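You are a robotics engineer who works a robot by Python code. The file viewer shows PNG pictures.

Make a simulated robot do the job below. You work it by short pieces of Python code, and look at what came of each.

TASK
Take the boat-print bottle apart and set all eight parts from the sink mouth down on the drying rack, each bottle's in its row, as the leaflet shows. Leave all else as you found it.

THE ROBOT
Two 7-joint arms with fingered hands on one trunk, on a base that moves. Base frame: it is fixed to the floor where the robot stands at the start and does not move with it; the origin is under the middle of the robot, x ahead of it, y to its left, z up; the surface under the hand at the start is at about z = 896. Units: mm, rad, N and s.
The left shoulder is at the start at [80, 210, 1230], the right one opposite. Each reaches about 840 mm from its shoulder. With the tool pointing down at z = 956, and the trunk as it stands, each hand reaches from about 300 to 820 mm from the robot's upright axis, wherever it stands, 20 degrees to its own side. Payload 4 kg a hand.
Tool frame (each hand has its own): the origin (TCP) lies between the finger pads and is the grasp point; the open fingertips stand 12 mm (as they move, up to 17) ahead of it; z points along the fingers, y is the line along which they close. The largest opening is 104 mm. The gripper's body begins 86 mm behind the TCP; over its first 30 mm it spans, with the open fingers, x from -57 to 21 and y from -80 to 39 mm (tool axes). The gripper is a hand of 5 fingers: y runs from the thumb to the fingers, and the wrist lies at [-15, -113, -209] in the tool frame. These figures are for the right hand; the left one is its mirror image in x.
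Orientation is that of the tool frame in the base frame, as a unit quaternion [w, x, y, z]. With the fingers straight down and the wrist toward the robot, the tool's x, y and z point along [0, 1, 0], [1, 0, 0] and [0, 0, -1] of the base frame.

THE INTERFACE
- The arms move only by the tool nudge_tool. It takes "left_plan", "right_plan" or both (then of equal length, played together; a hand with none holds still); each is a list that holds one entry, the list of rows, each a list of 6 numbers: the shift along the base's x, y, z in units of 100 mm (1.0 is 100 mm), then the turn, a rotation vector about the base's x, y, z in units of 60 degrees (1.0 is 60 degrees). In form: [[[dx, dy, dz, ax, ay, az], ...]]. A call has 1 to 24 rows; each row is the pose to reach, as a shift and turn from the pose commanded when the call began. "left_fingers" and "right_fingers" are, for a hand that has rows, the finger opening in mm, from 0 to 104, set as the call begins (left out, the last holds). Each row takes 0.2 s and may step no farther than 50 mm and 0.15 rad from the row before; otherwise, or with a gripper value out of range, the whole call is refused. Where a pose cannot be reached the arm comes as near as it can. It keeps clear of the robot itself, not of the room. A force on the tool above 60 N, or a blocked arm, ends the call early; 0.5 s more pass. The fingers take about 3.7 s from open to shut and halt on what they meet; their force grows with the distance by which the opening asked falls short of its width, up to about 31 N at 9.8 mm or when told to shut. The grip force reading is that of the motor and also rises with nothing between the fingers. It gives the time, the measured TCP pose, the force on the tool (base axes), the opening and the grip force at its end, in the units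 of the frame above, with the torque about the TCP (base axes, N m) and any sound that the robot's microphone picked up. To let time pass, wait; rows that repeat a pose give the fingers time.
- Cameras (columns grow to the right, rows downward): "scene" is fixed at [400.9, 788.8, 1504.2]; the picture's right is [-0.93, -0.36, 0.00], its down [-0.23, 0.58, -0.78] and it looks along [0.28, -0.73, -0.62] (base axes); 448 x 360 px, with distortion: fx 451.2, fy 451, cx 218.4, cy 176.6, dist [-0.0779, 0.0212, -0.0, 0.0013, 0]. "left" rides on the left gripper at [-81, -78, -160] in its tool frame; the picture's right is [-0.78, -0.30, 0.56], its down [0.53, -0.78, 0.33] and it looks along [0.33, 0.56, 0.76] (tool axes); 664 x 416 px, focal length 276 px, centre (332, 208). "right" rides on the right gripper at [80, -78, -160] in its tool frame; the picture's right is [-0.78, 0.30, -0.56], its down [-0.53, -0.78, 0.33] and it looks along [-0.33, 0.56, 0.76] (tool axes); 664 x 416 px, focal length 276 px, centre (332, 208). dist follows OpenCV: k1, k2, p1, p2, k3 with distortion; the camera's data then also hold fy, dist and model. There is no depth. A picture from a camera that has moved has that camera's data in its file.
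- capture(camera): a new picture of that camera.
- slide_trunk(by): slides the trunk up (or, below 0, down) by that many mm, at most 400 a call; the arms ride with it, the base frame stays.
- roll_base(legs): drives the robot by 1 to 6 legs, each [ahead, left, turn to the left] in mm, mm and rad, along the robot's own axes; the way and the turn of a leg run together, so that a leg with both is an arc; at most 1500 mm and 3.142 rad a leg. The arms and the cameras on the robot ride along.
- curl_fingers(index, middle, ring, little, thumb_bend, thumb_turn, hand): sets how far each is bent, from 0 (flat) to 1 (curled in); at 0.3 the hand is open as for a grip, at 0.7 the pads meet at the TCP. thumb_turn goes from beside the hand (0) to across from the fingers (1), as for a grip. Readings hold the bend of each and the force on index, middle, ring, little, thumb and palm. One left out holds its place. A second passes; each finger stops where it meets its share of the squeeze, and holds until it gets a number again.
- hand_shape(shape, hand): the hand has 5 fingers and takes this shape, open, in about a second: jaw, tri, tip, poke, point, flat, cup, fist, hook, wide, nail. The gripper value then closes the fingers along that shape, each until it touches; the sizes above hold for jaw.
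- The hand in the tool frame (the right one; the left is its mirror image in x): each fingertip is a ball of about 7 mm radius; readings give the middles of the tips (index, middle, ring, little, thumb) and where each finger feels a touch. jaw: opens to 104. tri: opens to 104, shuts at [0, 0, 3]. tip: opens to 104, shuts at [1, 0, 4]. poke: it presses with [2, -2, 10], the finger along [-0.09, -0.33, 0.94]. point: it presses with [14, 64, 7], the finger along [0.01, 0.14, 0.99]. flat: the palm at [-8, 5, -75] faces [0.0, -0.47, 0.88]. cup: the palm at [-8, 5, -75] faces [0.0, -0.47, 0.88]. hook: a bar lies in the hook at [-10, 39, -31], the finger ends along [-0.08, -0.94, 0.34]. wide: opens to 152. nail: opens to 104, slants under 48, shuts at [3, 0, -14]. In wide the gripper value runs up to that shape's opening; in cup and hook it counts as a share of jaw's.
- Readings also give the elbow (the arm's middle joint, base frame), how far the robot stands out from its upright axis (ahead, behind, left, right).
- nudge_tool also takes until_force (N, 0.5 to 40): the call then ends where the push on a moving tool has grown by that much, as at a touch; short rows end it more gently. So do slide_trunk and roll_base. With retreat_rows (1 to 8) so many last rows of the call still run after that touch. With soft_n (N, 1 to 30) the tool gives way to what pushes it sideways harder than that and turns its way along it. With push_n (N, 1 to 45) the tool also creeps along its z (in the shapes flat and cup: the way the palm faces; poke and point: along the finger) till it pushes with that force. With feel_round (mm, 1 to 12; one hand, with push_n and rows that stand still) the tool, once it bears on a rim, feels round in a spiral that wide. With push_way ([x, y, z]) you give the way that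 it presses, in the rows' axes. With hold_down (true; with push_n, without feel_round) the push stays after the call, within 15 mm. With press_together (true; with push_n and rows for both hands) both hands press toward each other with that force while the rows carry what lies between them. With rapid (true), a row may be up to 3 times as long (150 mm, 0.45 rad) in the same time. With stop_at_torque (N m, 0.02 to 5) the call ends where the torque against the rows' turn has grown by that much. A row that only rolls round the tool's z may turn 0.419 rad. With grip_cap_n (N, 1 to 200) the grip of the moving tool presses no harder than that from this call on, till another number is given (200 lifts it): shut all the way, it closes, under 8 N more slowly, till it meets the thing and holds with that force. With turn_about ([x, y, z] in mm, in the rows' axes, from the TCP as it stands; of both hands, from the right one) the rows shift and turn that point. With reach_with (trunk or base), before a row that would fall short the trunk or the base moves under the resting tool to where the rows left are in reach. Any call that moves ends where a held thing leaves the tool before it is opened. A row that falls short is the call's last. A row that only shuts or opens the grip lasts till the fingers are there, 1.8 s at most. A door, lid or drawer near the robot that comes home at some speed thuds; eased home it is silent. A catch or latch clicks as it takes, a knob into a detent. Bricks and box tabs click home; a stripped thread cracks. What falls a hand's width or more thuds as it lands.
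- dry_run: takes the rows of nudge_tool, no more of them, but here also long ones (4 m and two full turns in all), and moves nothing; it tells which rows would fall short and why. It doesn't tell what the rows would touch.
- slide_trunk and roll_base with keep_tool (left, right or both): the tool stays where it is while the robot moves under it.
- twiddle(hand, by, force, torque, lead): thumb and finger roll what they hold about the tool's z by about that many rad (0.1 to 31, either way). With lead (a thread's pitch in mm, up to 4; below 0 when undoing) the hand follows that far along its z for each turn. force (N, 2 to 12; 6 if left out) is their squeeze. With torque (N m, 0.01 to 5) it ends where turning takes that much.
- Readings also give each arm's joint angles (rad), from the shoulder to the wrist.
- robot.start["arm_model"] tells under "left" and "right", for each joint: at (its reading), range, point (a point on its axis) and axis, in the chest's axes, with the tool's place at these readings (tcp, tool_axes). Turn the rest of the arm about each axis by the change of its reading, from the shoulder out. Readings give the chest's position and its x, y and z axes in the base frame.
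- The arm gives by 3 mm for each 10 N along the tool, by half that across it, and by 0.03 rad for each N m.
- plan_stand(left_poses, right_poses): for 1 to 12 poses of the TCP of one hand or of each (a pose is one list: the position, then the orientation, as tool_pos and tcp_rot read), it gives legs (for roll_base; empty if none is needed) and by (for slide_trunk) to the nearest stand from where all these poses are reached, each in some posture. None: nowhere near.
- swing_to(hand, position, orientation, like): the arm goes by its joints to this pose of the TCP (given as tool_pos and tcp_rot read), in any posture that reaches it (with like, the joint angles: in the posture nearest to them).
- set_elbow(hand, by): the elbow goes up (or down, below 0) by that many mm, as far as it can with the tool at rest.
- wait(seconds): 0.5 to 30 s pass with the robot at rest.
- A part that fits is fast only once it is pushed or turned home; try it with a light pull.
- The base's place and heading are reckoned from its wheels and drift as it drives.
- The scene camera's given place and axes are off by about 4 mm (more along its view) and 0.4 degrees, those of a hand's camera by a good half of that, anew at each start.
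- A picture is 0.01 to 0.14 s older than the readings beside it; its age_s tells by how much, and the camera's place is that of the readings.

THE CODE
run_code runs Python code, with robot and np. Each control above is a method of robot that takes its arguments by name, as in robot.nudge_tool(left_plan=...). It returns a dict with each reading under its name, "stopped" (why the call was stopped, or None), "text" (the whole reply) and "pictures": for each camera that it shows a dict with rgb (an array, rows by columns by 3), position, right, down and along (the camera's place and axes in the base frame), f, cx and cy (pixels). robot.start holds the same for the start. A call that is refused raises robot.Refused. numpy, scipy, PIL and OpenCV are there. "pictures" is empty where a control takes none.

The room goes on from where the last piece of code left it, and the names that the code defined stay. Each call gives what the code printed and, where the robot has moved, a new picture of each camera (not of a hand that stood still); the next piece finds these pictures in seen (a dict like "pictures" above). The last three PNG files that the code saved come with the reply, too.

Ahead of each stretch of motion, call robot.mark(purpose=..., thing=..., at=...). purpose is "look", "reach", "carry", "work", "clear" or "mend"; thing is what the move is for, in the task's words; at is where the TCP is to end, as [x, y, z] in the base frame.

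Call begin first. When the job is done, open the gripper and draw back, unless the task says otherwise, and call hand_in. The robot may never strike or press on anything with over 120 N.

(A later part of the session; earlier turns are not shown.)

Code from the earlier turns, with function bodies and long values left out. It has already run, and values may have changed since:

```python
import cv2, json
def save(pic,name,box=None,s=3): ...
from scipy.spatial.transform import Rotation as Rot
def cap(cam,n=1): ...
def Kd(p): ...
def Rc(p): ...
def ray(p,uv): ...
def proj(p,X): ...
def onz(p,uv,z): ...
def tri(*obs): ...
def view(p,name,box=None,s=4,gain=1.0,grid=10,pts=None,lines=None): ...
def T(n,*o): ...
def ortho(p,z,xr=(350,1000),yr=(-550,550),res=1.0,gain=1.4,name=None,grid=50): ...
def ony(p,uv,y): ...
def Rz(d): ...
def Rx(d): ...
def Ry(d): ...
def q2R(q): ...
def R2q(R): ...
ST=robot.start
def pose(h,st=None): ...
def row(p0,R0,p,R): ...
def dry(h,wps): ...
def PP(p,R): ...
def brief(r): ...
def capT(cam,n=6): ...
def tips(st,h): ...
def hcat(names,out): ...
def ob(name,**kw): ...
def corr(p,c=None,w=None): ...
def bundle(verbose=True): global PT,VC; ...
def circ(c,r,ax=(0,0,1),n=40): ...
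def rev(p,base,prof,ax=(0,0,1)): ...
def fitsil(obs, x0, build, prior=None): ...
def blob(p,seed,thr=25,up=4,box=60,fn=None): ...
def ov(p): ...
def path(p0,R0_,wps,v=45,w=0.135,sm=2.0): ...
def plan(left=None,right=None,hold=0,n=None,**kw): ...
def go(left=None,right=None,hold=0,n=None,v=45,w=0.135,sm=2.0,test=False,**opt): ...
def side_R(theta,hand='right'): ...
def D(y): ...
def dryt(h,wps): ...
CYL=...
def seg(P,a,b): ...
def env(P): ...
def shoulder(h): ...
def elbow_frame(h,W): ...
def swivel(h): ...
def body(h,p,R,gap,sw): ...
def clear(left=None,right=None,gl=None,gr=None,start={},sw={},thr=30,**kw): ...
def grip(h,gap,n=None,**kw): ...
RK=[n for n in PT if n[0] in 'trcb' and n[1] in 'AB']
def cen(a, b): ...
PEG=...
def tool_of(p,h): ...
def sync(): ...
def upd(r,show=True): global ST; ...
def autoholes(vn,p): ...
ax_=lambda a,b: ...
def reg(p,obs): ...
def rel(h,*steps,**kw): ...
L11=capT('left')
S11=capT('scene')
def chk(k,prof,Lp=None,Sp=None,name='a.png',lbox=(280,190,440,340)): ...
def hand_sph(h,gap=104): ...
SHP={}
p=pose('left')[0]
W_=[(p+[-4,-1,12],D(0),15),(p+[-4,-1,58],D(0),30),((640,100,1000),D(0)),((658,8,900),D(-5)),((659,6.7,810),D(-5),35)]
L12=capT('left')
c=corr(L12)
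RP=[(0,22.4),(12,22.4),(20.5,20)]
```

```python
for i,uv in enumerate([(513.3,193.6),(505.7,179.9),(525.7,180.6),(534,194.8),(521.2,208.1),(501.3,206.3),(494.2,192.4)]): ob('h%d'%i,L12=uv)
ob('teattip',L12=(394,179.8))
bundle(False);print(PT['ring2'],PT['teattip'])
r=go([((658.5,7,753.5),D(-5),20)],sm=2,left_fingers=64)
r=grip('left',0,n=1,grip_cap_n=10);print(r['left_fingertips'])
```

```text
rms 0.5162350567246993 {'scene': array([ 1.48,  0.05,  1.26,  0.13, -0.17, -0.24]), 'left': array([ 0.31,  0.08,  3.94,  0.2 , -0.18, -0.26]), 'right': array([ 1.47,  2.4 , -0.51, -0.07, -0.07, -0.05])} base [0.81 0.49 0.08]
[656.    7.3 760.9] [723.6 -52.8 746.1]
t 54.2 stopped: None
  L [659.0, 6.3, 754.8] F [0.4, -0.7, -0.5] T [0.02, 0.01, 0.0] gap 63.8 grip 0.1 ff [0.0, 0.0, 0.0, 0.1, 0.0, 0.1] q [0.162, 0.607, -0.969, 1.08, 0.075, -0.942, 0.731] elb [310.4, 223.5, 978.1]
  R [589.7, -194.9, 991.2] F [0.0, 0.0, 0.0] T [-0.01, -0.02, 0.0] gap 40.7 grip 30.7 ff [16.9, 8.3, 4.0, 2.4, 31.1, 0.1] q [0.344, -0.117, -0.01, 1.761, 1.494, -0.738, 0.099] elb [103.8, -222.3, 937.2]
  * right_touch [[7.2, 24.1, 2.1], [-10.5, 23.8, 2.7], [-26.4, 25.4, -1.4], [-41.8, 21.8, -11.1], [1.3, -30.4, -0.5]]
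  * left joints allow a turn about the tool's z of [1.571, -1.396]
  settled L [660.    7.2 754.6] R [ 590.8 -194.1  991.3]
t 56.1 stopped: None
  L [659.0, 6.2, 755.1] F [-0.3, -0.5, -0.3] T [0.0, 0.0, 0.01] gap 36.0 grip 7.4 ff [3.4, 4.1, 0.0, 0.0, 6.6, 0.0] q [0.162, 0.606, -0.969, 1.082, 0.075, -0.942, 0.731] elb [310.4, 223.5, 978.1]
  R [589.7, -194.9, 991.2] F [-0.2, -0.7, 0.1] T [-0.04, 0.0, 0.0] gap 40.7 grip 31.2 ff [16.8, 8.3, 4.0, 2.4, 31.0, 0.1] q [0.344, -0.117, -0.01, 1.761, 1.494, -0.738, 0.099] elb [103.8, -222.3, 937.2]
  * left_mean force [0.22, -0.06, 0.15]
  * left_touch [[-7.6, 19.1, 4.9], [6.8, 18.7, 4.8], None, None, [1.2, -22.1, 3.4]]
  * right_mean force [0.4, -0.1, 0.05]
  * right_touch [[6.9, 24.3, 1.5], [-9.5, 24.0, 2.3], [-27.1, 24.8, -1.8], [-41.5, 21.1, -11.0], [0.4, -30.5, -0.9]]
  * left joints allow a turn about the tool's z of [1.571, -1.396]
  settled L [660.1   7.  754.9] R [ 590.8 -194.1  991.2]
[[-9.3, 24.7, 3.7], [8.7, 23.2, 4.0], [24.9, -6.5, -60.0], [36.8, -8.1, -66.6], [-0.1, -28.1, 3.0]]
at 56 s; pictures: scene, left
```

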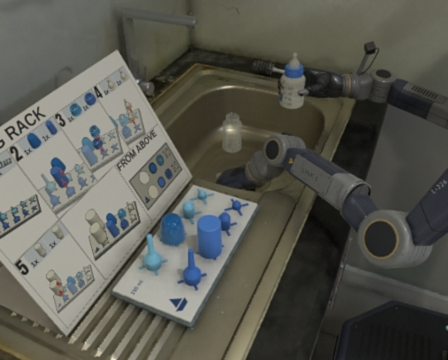

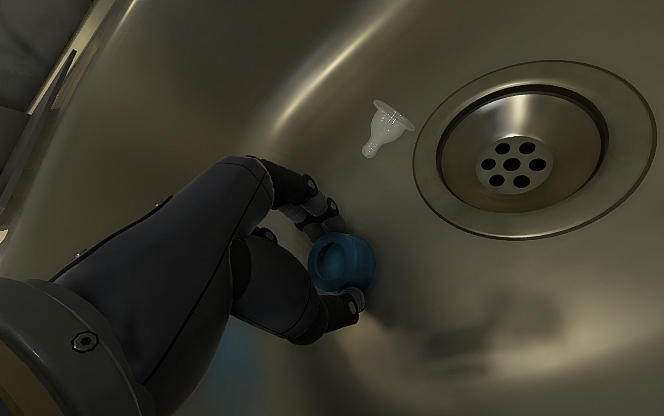

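```python
L13=capT('left')
tg=np.array([*PEG['rB'],0])+D(-35).apply([0,1.5,0])
W_=[((659,7,900),D(-5)),((662,70,985),D(-15)),((tg[0],tg[1]-10,1000),D(-35)),((tg[0],tg[1],970),D(-35),20)]
clear(W_+[((tg[0],tg[1],927),D(-35))],gl=56,thr=25)
robot.mark(purpose='carry',thing='loose ring to its peg in the 150 ml row',at=[float(tg[0]),float(tg[1]),927])
r=go(W_)
def hov(k,off,prof,pegprof,lbox=(280,190,440,340)):
    global Lh,Sh
    Lh=capT('left');Sh=capT('scene');p=pose('left');base=p[0]+p[1].apply(off);print('pred base',base);b=[*PEG[k],912.3]
    c=corr(Lh);view(c,'b.png',lbox,6,1.6,lines=rev(c,base,prof)+rev(c,b,pegprof),pts=[proj(c,PT[n]) for n in RK])
    c=corr(Sh);u,v=proj(c,base);view(c,'c.png',(u-45,v-60,u+45,v+45),9,1.6,lines=rev(c,base,prof)+rev(c,b,pegprof));hcat(['b.png','c.png'],'a.png')
hov('rB',[0,-1.5,14.5],[(0,22.4),(20.5,20),(20.5,12.7)],[(30,6)])
```

```text
clear: {('left', 'counter'): (14, 'thumb', 1.0), ('left', 'floor'): (4, 'thumb', 0.0), ('left', 'leaf'): (23, 'tip', 1.0), ('left', 'rack'): (6, 'thumb', 1.0), ('left', 'pegrB'): (13, 'thumb', 0.9), ('left', 'capB'): (11, 'dip', 1.0), ('left', 'capA'): (24, 'thumb1', 0.95), ('right', 'held'): (-12, 'thumb', 0.0)} swivel {'left': 34, 'right': 0}
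t 59.6 stopped: None
  L [677.0, 224.3, 968.9] F [0.4, -0.8, 0.3] T [0.0, 0.02, -0.02] gap 35.3 grip 10.6 ff [4.4, 5.6, 0.0, 0.0, 10.0, 0.0] q [0.67, 0.92, -0.696, 1.302, 0.908, -1.436, -0.478] elb [325.5, 332.5, 1035.2]
  R [590.0, -193.4, 990.6] F [0.2, 0.6, -0.6] T [0.02, -0.02, 0.03] gap 40.7 grip 31.4 ff [16.9, 8.3, 4.0, 2.4, 31.0, 0.0] q [0.344, -0.119, -0.01, 1.761, 1.494, -0.738, 0.099] elb [103.8, -222.3, 937.2]
  * left_touch [[-6.6, 19.0, 4.9], [8.0, 19.1, 4.0], None, None, [1.1, -22.7, 4.2]]
  * right_touch [[6.9, 23.9, 1.7], [-9.7, 24.0, 2.9], [-27.4, 24.5, -0.8], [-42.0, 21.5, -11.5], [0.9, -31.4, -1.2]]
  * left joints allow a turn about the tool's z of [1.396, -2.967]
  settled L [676.9 224.9 968.5] R [ 590.9 -194.1  990.9]
pred base [675.7 225.9 954. ]
at 60 s; pictures: scene, left, a.png
```

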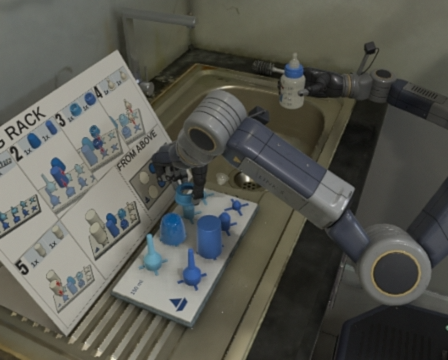

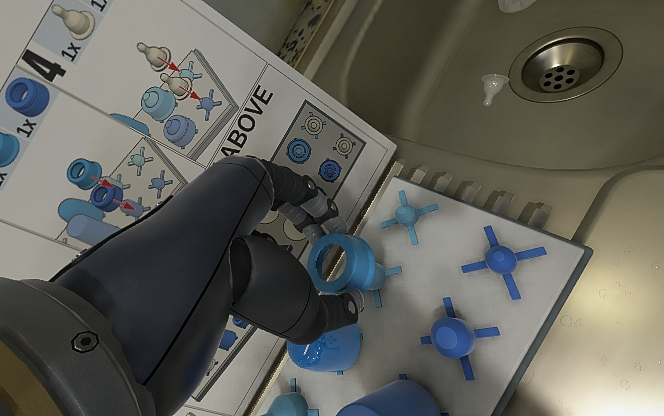

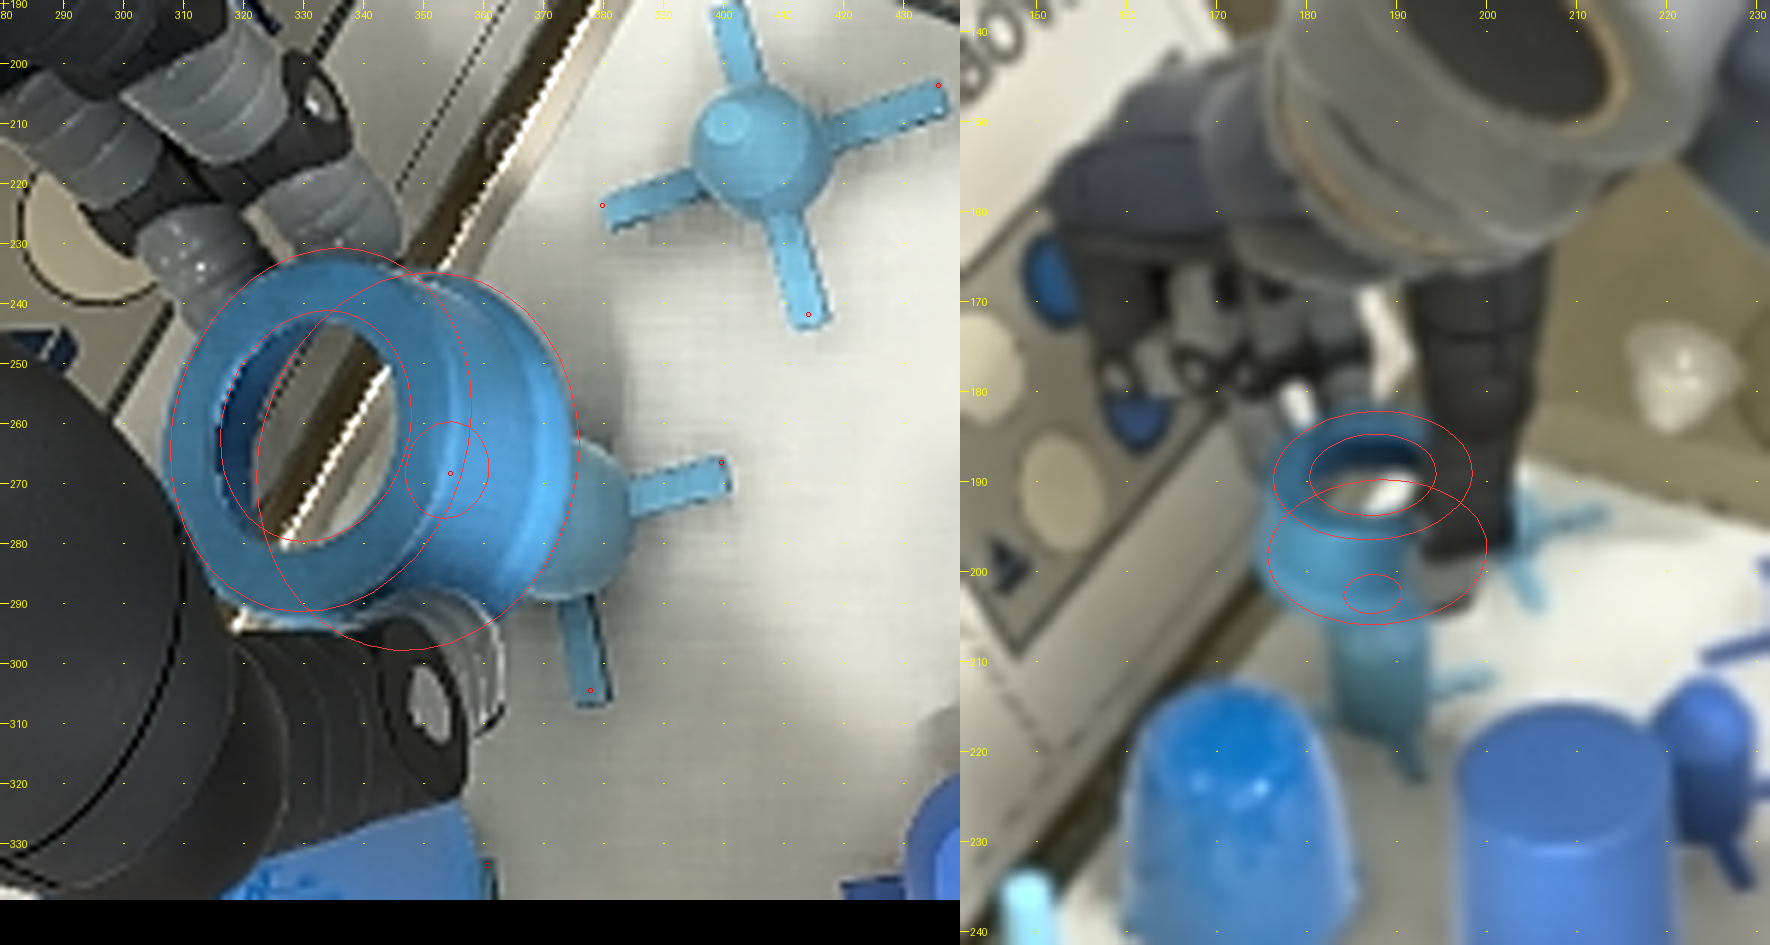

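```python
L14=Lh
l=reg(Lh,[('rB1',(400.3,268.3)),('rB2',(378,306.5)),('tB3',(380.5,225.3)),('tB1',(436.6,205.5)),('tB2',(414.6,243.3))]);s=corr(Sh)
X,e=tri((l,(330.3,262)),(s,(187,189.6)));print(X,e,pose('left')[0])
d=np.array(PEG['rB'])-X[:2];print(d)
assert np.linalg.norm(d)<5
r=rel('left',([*d,-12],12),([*d,-26],10),sm=1)
r=rel('left',([0,0,-19],3),sm=.5,until_force=3)
chk('rB',[(0,22.4),(20.5,20),(20.5,12.7)])
```

```text
reg [0.83, -1.0, 0.19, -0.04, -0.02, 0.03]
[676.5 226.5 974.3] [0.4 0.4] [676.9 224.9 968.5]
[0.5 0. ]
t 60.7 stopped: None
  L [679.7, 223.4, 943.6] F [0.5, 0.3, -0.1] T [0.0, -0.02, 0.02] gap 35.3 grip 10.0 ff [4.4, 5.6, 0.0, 0.0, 10.0, 0.0] q [0.672, 0.873, -0.707, 1.279, 0.887, -1.386, -0.515] elb [319.0, 328.0, 1026.8]
  R [590.0, -193.4, 990.7] F [0.5, 0.2, -0.3] T [0.0, -0.01, 0.01] gap 40.7 grip 31.2 ff [16.7, 8.3, 4.0, 2.4, 31.0, 0.0] q [0.344, -0.119, -0.01, 1.761, 1.494, -0.738, 0.099] elb [103.8, -222.3, 937.2]
  * left_touch [[-7.5, 19.1, 5.1], [7.8, 18.6, 3.4], None, None, [0.5, -21.8, 3.8]]
  * right_touch [[7.4, 24.2, 0.9], [-9.5, 24.5, 3.1], [-26.9, 24.8, -0.6], [-42.2, 21.7, -11.6], [0.9, -30.9, -0.5]]
  * left joints allow a turn about the tool's z of [1.222, -2.967]
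  settled L [678.8 224.1 941.4] R [ 590.9 -194.1  990.9]
t 62.3 stopped: None
  L [678.1, 223.9, 928.2] F [-0.4, 0.1, 2.9] T [0.03, 0.01, 0.0] gap 35.7 grip 9.9 ff [4.5, 5.7, 0.0, 0.0, 10.6, 0.0] q [0.675, 0.84, -0.712, 1.265, 0.874, -1.354, -0.539] elb [312.3, 324.3, 1018.9]
  R [589.7, -193.5, 990.8] F [-0.9, 0.4, 0.1] T [-0.04, 0.03, 0.0] gap 40.7 grip 31.3 ff [16.9, 8.3, 3.9, 2.4, 31.1, 0.1] q [0.344, -0.119, -0.01, 1.761, 1.494, -0.738, 0.099] elb [103.8, -222.3, 937.2]
  * left_touch [[-6.8, 19.6, 5.3], [8.7, 18.9, 3.5], None, None, [0.8, -22.4, 4.2]]
  * right_touch [[6.3, 24.3, 2.1], [-10.0, 23.5, 3.3], [-27.8, 25.2, -0.4], [-42.3, 22.4, -10.7], [0.8, -30.5, -0.9]]
  * left joints allow a turn about the tool's z of [1.222, -2.967]
  settled L [677.8 224.1 924.8] R [ 590.7 -194.2  991.1]
at 62 s; pictures: scene, left, a.png
```

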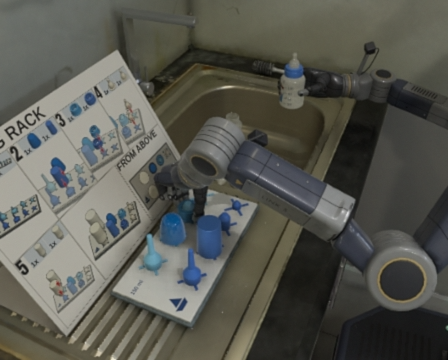

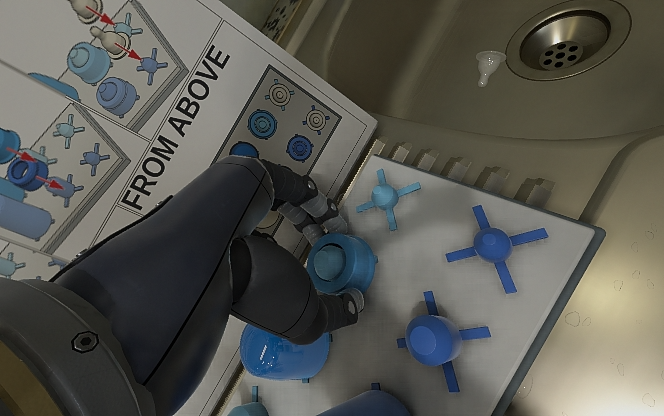

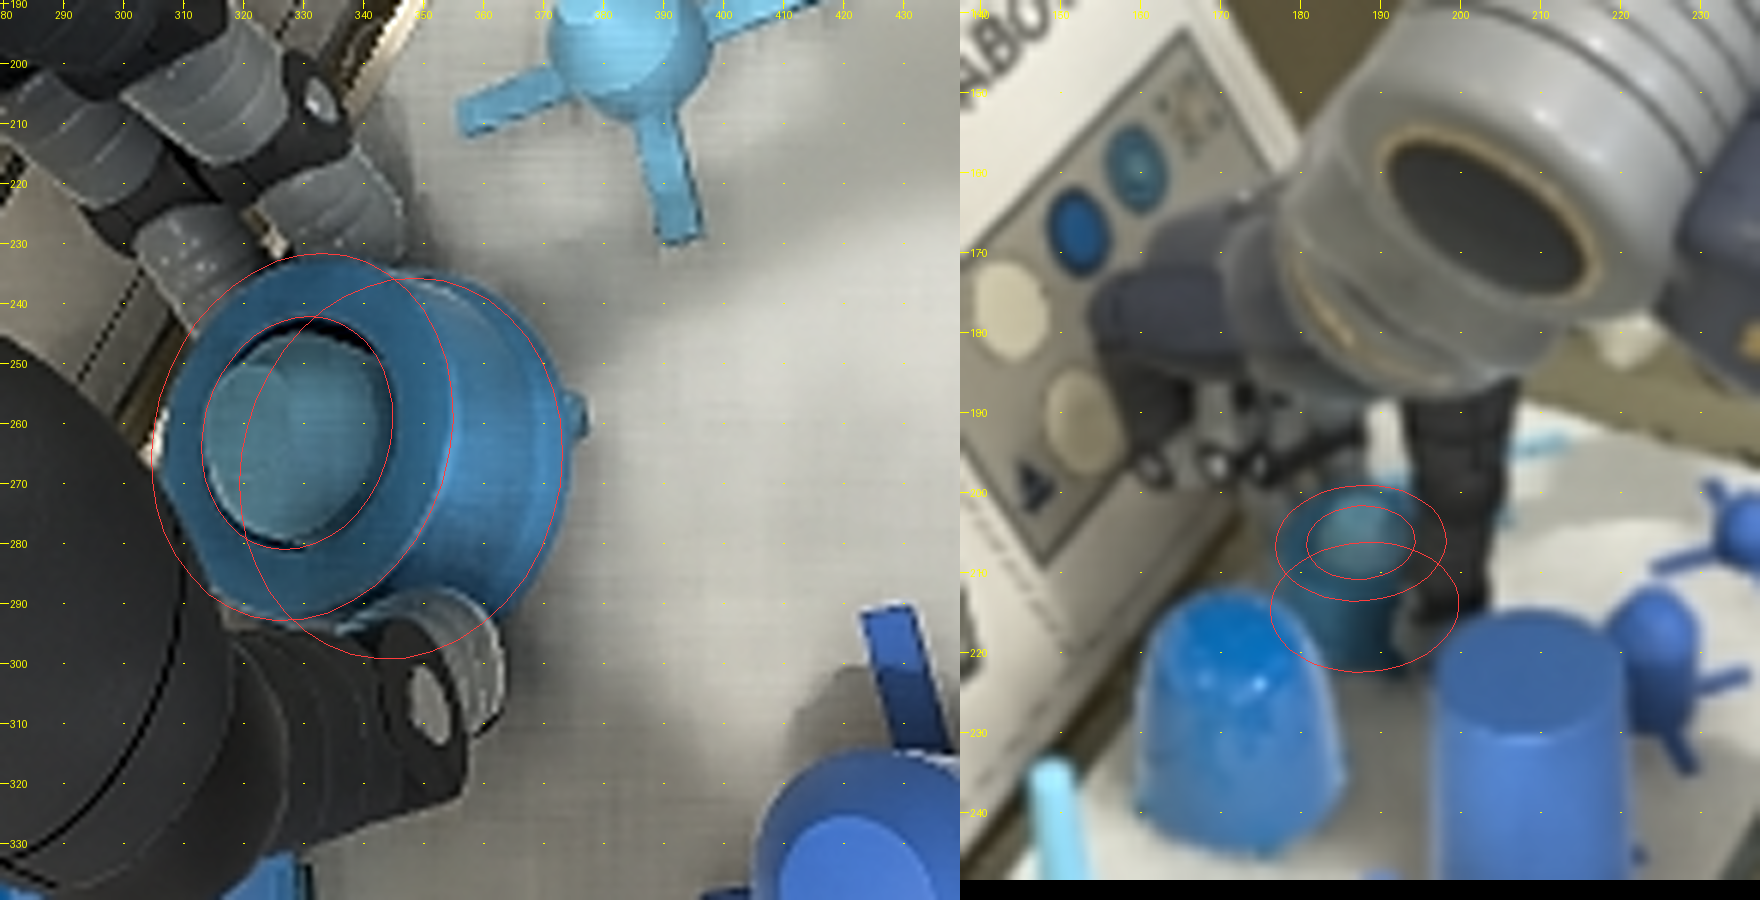

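```python
R15=capT('right');S15=capT('scene');rr=corr(R15);ss=corr(S15)
oc=[(rr,blob(rr,(275,230),30)),(ss,blob(ss,(293,74),20))]
def hullonly(c):
    h=cv2.convexHull((c*50).astype(np.float32));return np.array([q for q in c if cv2.pointPolygonTest(h,(float(q[0]*50),float(q[1]*50)),True)<20])
oc=[(a,hullonly(b)) for a,b in oc]
x,e=fitsil(oc,[589,-192,1024,0,0,21.3,20,19],lambda x:(x[:3],[(0,x[5]),(12,x[5]),(x[6],x[7])],ax_(x[3],x[4])));print(x,e);xr=x
view(rr,'b.png',(190,160,340,300),6,1.5,lines=rev(rr,x[:3],[(0,x[5]),(12,x[5]),(x[6],x[7]),(x[6]+35,5)],ax_(x[3],x[4])))
view(ss,'c.png',(260,40,330,120),10,1.5,lines=rev(ss,x[:3],[(0,x[5]),(12,x[5]),(x[6],x[7]),(x[6]+35,5)],ax_(x[3],x[4])));hcat(['b.png','c.png'],'a.png')
robot.mark(purpose='clear',thing='loose ring on its peg',at=[677,222,990])
r=grip('left',58,n=1)
C=np.array([589.5,-192,0])
p=pose('left')[0]
W_=[(p+[-1,0,55],D(-35),28),((630,40,1110),D(-60)),((590,-185,1125),D(-100)),((589.5,-192,1105),D(-100),20)]
clear(W_+[((589.5,-192,1036),D(-100)),((589.5,-192,1036),D(-30)),((589.5,-192,1036),D(45))],gl=60)
dryt('left',[w[:2] for w in W_]+[((589.5,-192,1036),D(y)) for y in range(-100,51,15)])
```

```text
[ 585.9 -194.5 1026.9    3.     1.2   21.    20.    19.2] 0.399613888471557
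t 63.8 stopped: None
  L [678.2, 224.3, 926.0] F [-0.7, 0.4, 0.1] T [0.0, 0.0, -0.03] gap 57.8 grip 0.0 ff [0.0, 0.1, 0.1, 0.1, 0.1, 0.0] q [0.674, 0.84, -0.712, 1.262, 0.874, -1.351, -0.543] elb [314.4, 324.9, 1018.9]
  R [590.0, -193.4, 990.6] F [0.4, 0.0, -0.2] T [-0.02, 0.03, 0.0] gap 40.5 grip 30.9 ff [16.8, 8.2, 4.1, 2.6, 31.2, 0.0] q [0.344, -0.119, -0.01, 1.761, 1.494, -0.738, 0.099] elb [103.8, -222.3, 937.2]
  * left_mean force [-0.11, -0.04, 0.87]
  * right_mean force [-0.07, -0.2, 0.13]
  * right_touch [[6.6, 23.7, 1.6], [-9.9, 24.2, 3.4], [-27.3, 24.8, -1.1], [-42.1, 21.7, -10.8], [0.9, -30.5, -1.3]]
  * left joints allow a turn about the tool's z of [1.222, -2.967]
  settled L [678.3 224.5 923.6] R [ 590.9 -194.1  990.9]
clear: {('left', 'counter'): (11, 'tip', 0.0), ('left', 'leaf'): (19, 'tip', 0.0), ('left', 'rack'): (3, 'tip', 0.0), ('left', 'pegrA'): (23, 'thumb1', 0.0), ('left', 'pegrB'): (13, 'dip', 0.0), ('left', 'capB'): (10, 'dip', 0.0), ('left', 'capA'): (24, 'thumb1', 0.03), ('left', 'held'): (-12, 'dip', 1.0), ('right', 'counter'): (26, 'wrist', 0.0), ('right', 'held'): (-12, 'thumb', 0.0), 'LR': (19, 'tip/tip', 0.75)} swivel {'left': 30, 'right': 0}
left ['every row is in reach']
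at 64 s; pictures: scene, left, a.png
```

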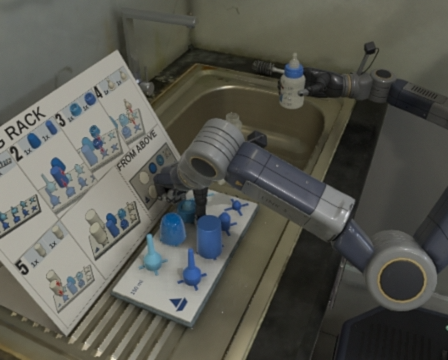

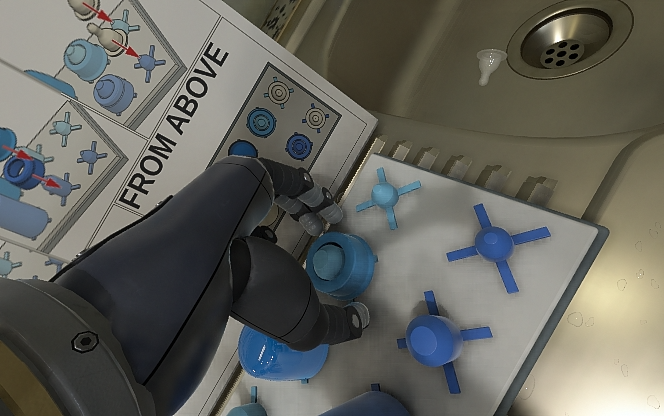

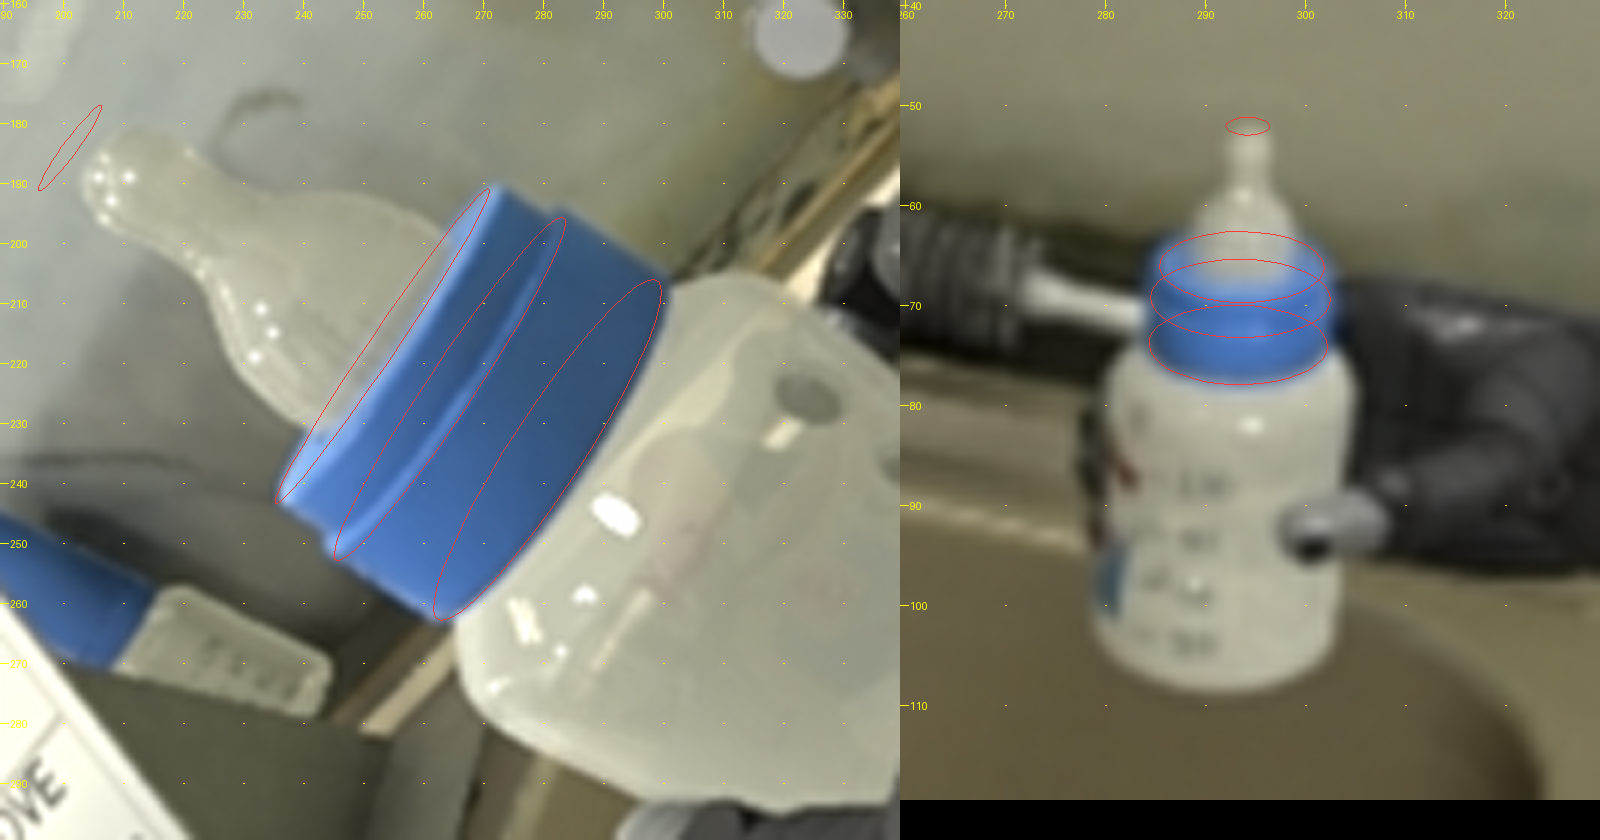

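```python
CYL['ringB']=(*PEG['rB'],900,934,22)
p=pose('left')[0]
W_=[(p+[-1,0,55],D(-35),28),((630,40,1110),D(-60)),((588,-185,1118),D(-100)),((587,-195,1095),D(-100),20)]
robot.mark(purpose='reach',thing='screw ring of the boat-print bottle',at=[587,-195,1037])
r=go(W_,left_fingers=60)
L16=capT('left');R16=capT('right');S16=capT('scene');ll=corr(L16);rr=corr(R16);ss=corr(S16)
x=xr;pr=[(0,x[5]),(12,x[5]),(x[6],x[7]),(x[6]+31,5)]
view(ll,'b.png',(290,190,470,340),5,1.5,lines=rev(ll,x[:3],pr,ax_(x[3],x[4])),pts=list(proj(ll,tips(ST,'right'))))
view(rr,'c.png',(90,90,340,300),4,1.5,lines=rev(rr,x[:3],pr,ax_(x[3],x[4])),pts=list(proj(rr,tips(ST,'left'))));hcat(['b.png','c.png'],'a.png')
```

```text
t 68.3 stopped: None
  L [587.2, -194.0, 1094.0] F [0.0, -1.1, 0.1] T [0.03, -0.01, 0.02] gap 59.6 grip 0.1 ff [0.1, 0.0, 0.0, 0.0, 0.0, 0.0] q [-0.26, 1.415, -0.724, 0.787, 1.312, -1.581, -0.833] elb [443.6, 116.6, 1173.5]
  R [590.9, -195.3, 990.5] F [0.9, -0.8, 0.4] T [0.04, 0.01, 0.01] gap 40.4 grip 31.3 ff [15.7, 8.2, 3.8, 2.8, 30.5, 0.0] q [0.346, -0.119, -0.01, 1.761, 1.494, -0.738, 0.099] elb [103.8, -222.3, 937.2]
  * right_touch [[5.5, 25.2, 3.5], [-11.4, 24.1, 2.9], [-27.4, 24.7, -0.7], [-42.0, 21.8, -11.6], [1.1, -31.7, -1.0]]
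  * left joints allow a turn about the tool's z of [0.524, -2.793]
  settled L [ 587.1 -193.6 1094.6] R [ 590.9 -194.3  990.9]
at 68 s; pictures: scene, left, a.png
```

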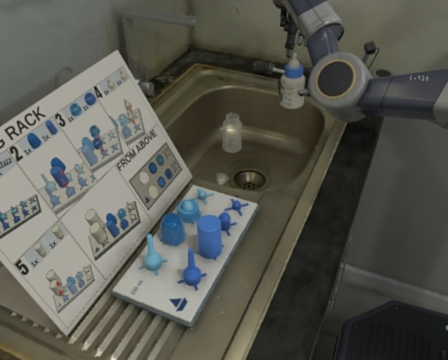

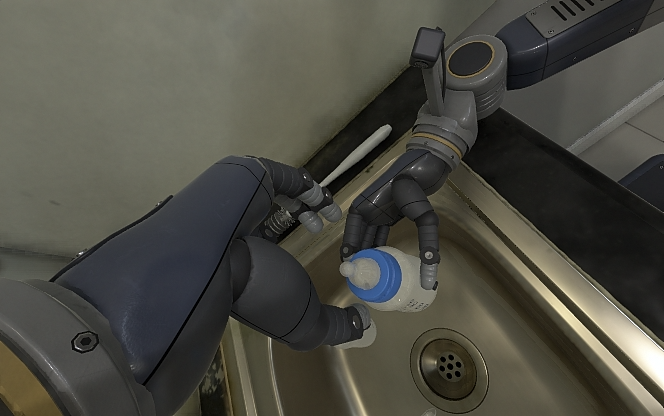

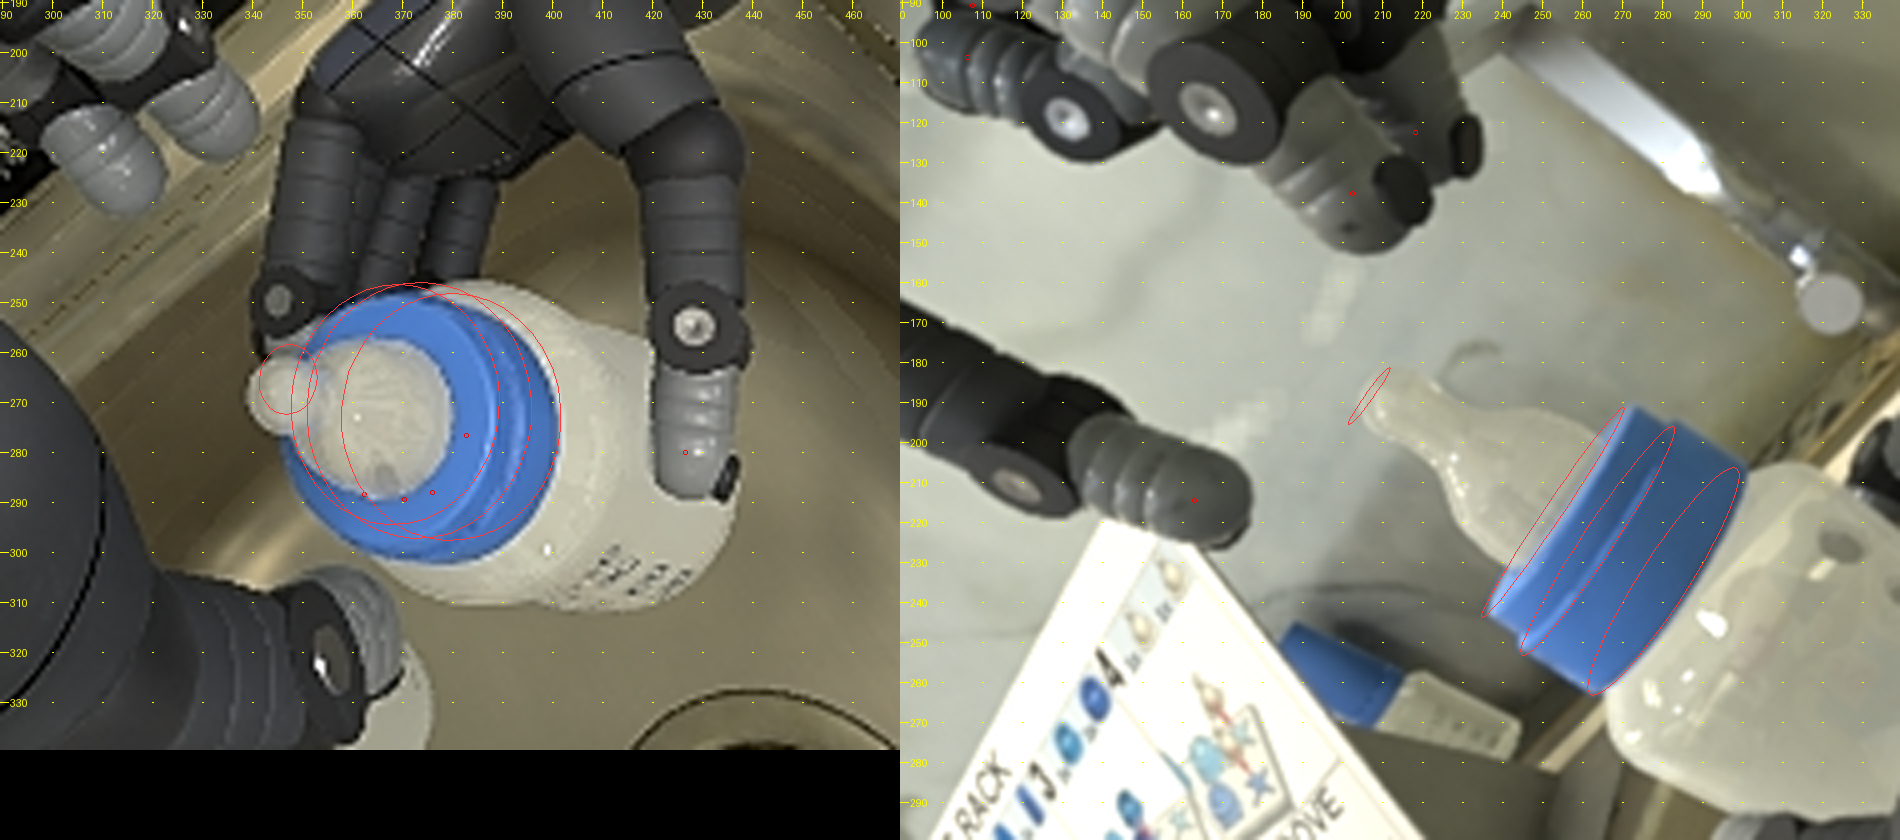

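```python
oc=[(rr,hullonly(blob(rr,(275,230),30))),(ss,hullonly(blob(ss,(293,74),20))),(ll,np.array([q for q in hullonly(blob(ll,(385,275),40)) if q[0]>356 or q[1]>286]))]
x,e=fitsil(oc,[589,-192,1024,1.5,.5,21.3,20,19],lambda x:(x[:3],[(0,x[5]),(12,x[5]),(x[6],x[7])],ax_(x[3],x[4])));print(x,e);xr=x
print('tip',tri((rr,(212,190)),(ll,(345.5,268.7)),(ss,(294.4,54))))
ob_=[(ll,[(437,286),(432,300.5),(424,308),(412,311.5),(414,255)]),(ss,[(278.6,103),(303,103),(290,108.8),(283,107.2),(299,107.3)]),(rr,[(330,294.3),(369,241)])]
xb,e=fitsil(ob_,[588,-192,948,28.5],lambda x:(x[:3],[(0,x[3]-3),(5,x[3]),(15,x[3])],(0,0,1)));print(xb,e)
```

```text
[ 588.5 -193.1 1026.6    2.1   -0.2   21.2   18.9   19.9] 0.6484439180561852
tip (array([ 589.9, -193.5, 1076.3]), array([1.1, 1.7, 1.9]))
[ 586.3 -195.4  947.4   30.6] 0.48248533847753555
at 68 s; pictures: none, as the robot has not moved
```

```python
AX=np.array(ax_(1.6,.4));AX/=np.linalg.norm(AX);TILT=Rot.align_vectors([AX],[[0,0,1]])[0]
C=np.array([588.9,-193.1,1037.])
r=go([(C,TILT*D(-100),18)],sm=2)
robot.mark(purpose='work',thing='screw ring of the boat-print bottle, unscrewed',at=[float(a) for a in C])
r=grip('left',0,n=1,grip_cap_n=200);print(r['left_fingertips'])
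R17=capT('right',3);view(R17,'a.png',(150,110,400,340),4,1.5)
```

```text
t 69.9 stopped: None
  L [588.4, -195.0, 1039.1] F [0.4, 0.4, 0.1] T [0.0, 0.02, -0.01] gap 59.6 grip 0.1 ff [0.0, 0.1, 0.0, 0.0, 0.0, 0.0] q [-0.244, 1.307, -0.756, 0.791, 1.312, -1.501, -0.888] elb [432.7, 124.8, 1140.4]
  R [590.8, -195.3, 990.5] F [0.7, -0.1, 0.1] T [-0.02, -0.01, -0.02] gap 40.1 grip 30.5 ff [15.1, 8.7, 3.7, 3.4, 31.0, 0.1] q [0.346, -0.119, -0.01, 1.763, 1.494, -0.738, 0.101] elb [103.8, -222.3, 937.2]
  * right_touch [[5.7, 24.8, 3.2], [-9.7, 24.1, 3.5], [-27.3, 24.4, -1.4], [-42.1, 21.5, -10.7], [1.3, -30.8, -1.0]]
  * left joints allow a turn about the tool's z of [0.524, -2.793]
  settled L [ 590.2 -194.1 1038.1] R [ 590.9 -194.3  991. ]
t 71.6 stopped: None
  L [588.7, -194.5, 1039.0] F [-0.7, -0.6, 1.1] T [-0.03, 0.04, 0.03] gap 33.3 grip 20.9 ff [10.4, 8.8, 0.0, 0.1, 18.9, 0.1] q [-0.243, 1.307, -0.754, 0.791, 1.312, -1.501, -0.89] elb [435.1, 125.5, 1136.8]
  R [591.0, -195.0, 990.3] F [0.7, 1.3, -0.4] T [-0.02, 0.04, -0.01] gap 40.1 grip 31.1 ff [15.5, 8.9, 3.8, 3.2, 31.0, 0.0] q [0.344, -0.119, -0.01, 1.763, 1.492, -0.738, 0.101] elb [103.8, -222.3, 937.2]
  * left_mean force [-0.26, -0.44, -0.12]
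  * left_touch [[-6.3, 19.7, 4.7], [7.4, 20.1, 4.2], None, None, [1.0, -22.7, 3.2]]
  * right_mean force [0.09, 0.5, -0.03]
  * right_touch [[5.9, 24.7, 2.7], [-9.8, 24.0, 3.1], [-26.5, 25.4, -0.7], [-42.3, 22.3, -10.7], [0.0, -30.6, -1.8]]
  * left joints allow a turn about the tool's z of [0.524, -2.793]
  settled L [ 590.4 -195.1 1037.9] R [ 591.1 -194.   990.7]
[[-10.0, 22.9, 3.7], [8.7, 23.7, 4.0], [24.5, -8.0, -58.8], [35.3, -7.9, -64.8], [0.5, -25.9, 2.4]]
at 72 s; pictures: scene, left, a.png
```

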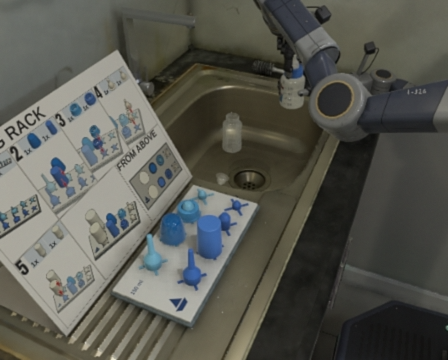

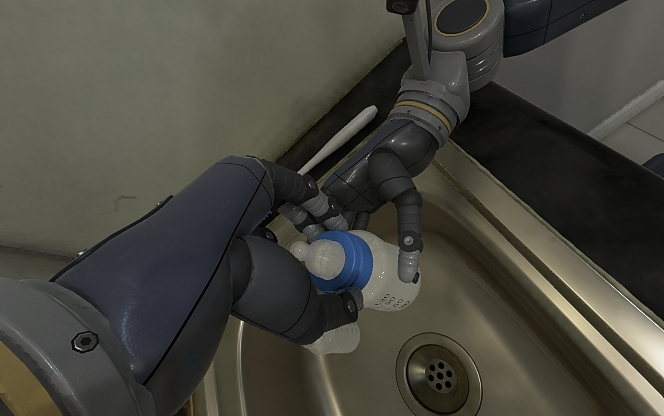

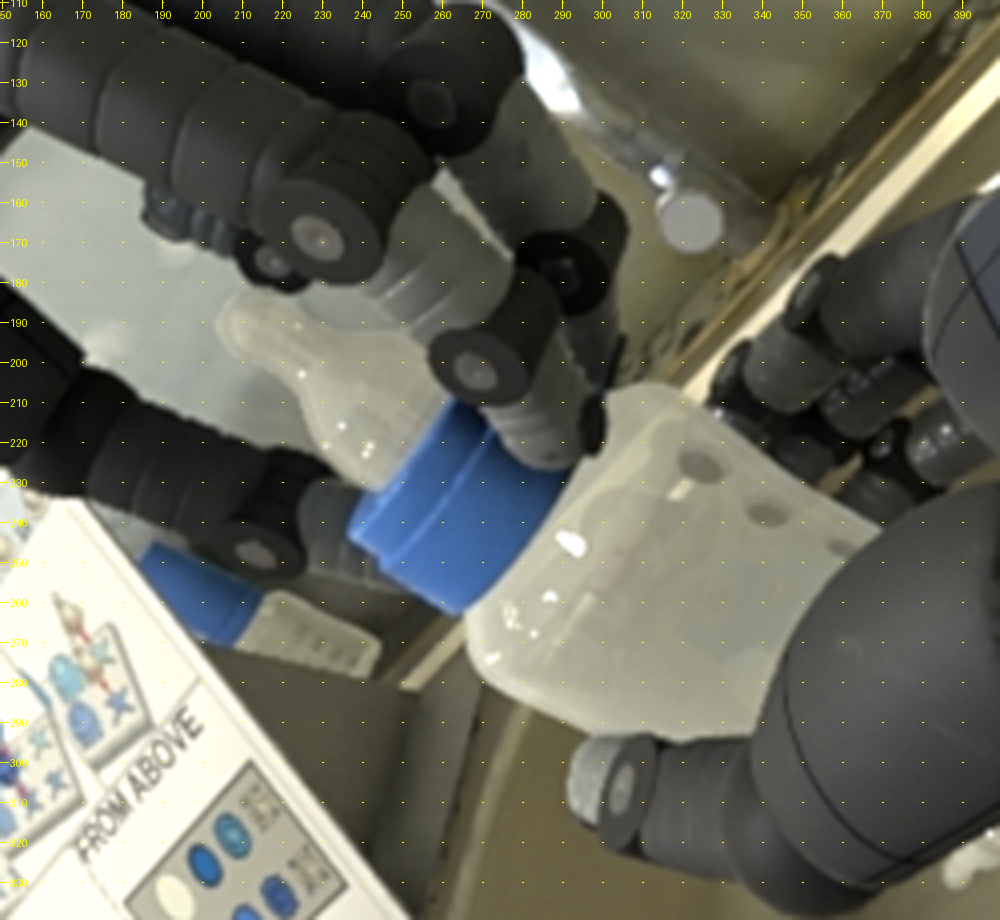

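```python
def turn(degs,lift=0,pre=0,**kw):
    degs=np.array(degs,float)
    rows=[[0]*6]*pre+[[float(a) for a in list(AX*lift*d/degs[-1]/100)+list(AX*d/60)] for d in degs]
    return upd(robot.nudge_tool(left_plan=[rows],**kw))
def yaw():
    y=(TILT.inv()*pose('left')[1]).apply([0,1,0]);return np.degrees(np.arctan2(y[1],y[0]))
def ctr(): return [float(a) for a in pose('left')[1].apply([0,-1.5,3])]
r=turn([2,5,9,13,17,22,28,35],lift=.3,pre=1,turn_about=ctr(),stop_at_torque=1.5);print(yaw(),r['left_fingertips'],r['right_fingertips'])
def look3(name='a.png'):
    global Lk,Rk,Sk
    Lk=capT('left',3);Rk=capT('right',3);Sk=capT('scene',4)
    view(Rk,'b.png',(170,140,400,330),3.5,1.5,grid=20);view(Sk,'c.png',(260,30,330,120),7,1.5);view(Lk,'d.png',(280,190,460,340),3.5,1.5,grid=20);hcat(['b.png','c.png','d.png'],name)
look3()
```

```text
t 74.1 stopped: None
  L [587.5, -196.9, 1039.3] F [-3.7, -2.3, 0.5] T [-0.15, 0.09, -0.84] gap 26.1 grip 30.7 ff [19.8, 14.9, 0.0, 0.0, 36.0, 0.0] q [-0.155, 1.201, -0.841, 1.159, 0.991, -1.363, -0.129] elb [428.7, 151.6, 1110.7]
  R [589.6, -192.2, 990.6] F [4.4, 2.1, 0.4] T [-0.01, 0.15, 0.78] gap 39.4 grip 31.1 ff [20.1, 8.7, 3.9, 4.0, 29.3, 0.0] q [0.346, -0.103, -0.005, 1.751, 1.492, -0.773, 0.106] elb [107.7, -223.8, 933.3]
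  * left_touch [[-9.2, 17.0, 4.9], [7.0, 20.3, 3.5], None, None, [7.9, -22.2, 1.3]]
  * right_touch [[7.0, 25.9, 2.0], [-9.9, 23.9, 2.0], [-25.8, 23.9, -1.0], [-41.7, 22.8, -11.8], [1.6, -28.5, 2.9]]
  * left joints allow a turn about the tool's z of [1.047, -2.269]
  settled L [ 587.8 -195.7 1038.4] R [ 591.3 -191.9  989. ]
-66.55172537173212 [[-10.1, 19.8, 3.9], [7.1, 24.5, 4.8], [25.6, -4.0, -65.8], [36.8, -6.1, -70.8], [10.3, -25.3, 1.6]] [[6.0, 28.4, 4.0], [-10.0, 27.4, 4.3], [-27.5, 28.8, 1.0], [-42.3, 27.2, -11.5], [0.9, -34.2, 3.6]]
at 74 s; pictures: scene, left, a.png
```

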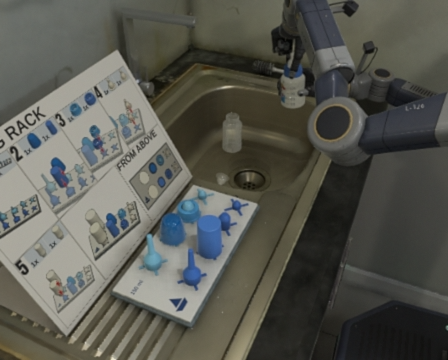

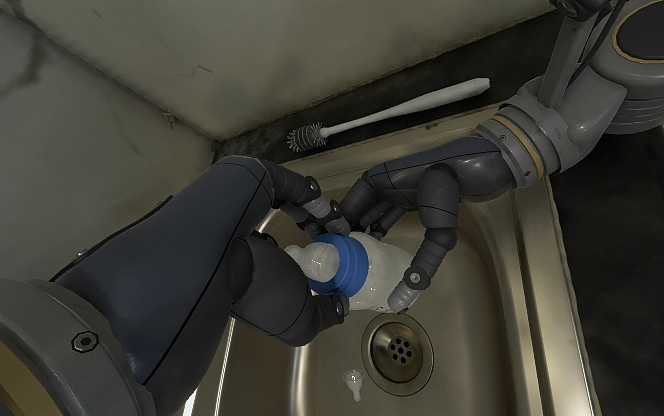

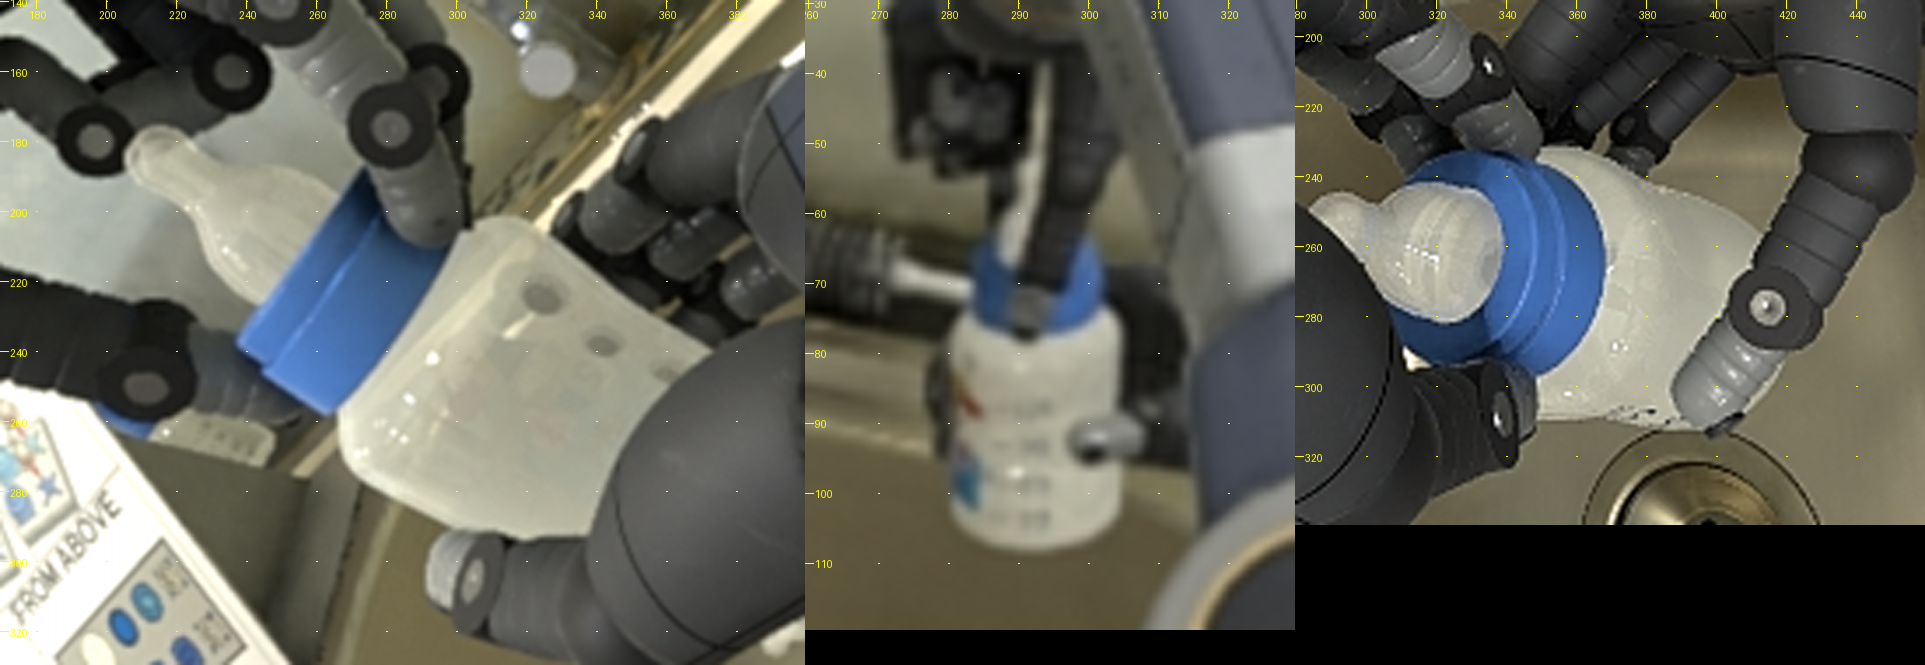

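```python
r=turn([2.5,5,7.5,10,12],turn_about=ctr(),stop_at_torque=.8);print(yaw(),r['left_fingertips'],r['right_fingertips'])
look3()
```

```text
t 75.7 stopped: None
  L [589.5, -198.6, 1040.7] F [0.2, -6.8, 1.3] T [-0.33, -0.05, -0.26] gap 27.4 grip 30.9 ff [22.1, 11.6, 0.0, 0.1, 27.2, 0.1] q [-0.164, 1.187, -0.866, 1.232, 0.834, -1.372, 0.154] elb [429.5, 150.3, 1105.9]
  R [589.0, -189.4, 989.7] F [0.3, 7.6, 0.3] T [-0.07, 0.1, 0.3] gap 32.5 grip 31.7 ff [24.2, 5.3, 0.9, 4.9, 36.3, 0.0] q [0.34, -0.113, -0.014, 1.758, 1.487, -0.75, 0.106] elb [104.5, -220.6, 936.3]
  * left_touch [[-10.9, 21.5, 4.1], [7.6, 17.5, 3.1], None, None, [-7.2, -20.5, 2.8]]
  * right_touch [[8.3, 27.7, -13.2], [-9.6, 19.3, -4.1], [-27.3, 19.1, -7.8], [-40.0, 20.3, -14.0], [-0.6, -26.7, -18.3]]
  * left joints allow a turn about the tool's z of [1.222, -1.92]
  settled L [ 589.7 -197.5 1040.6] R [ 589.4 -188.9  990.3]
-53.85457723271504 [[-10.5, 24.0, 4.7], [10.2, 21.0, 2.6], [25.6, -4.0, -65.8], [36.8, -6.1, -70.8], [-7.0, -25.2, 3.6]] [[6.0, 23.3, 3.0], [-10.5, 17.7, 2.0], [-27.2, 19.9, -1.9], [-43.3, 24.2, -13.5], [-0.7, -22.5, 1.4]]
at 76 s; pictures: scene, right, left, a.png
```

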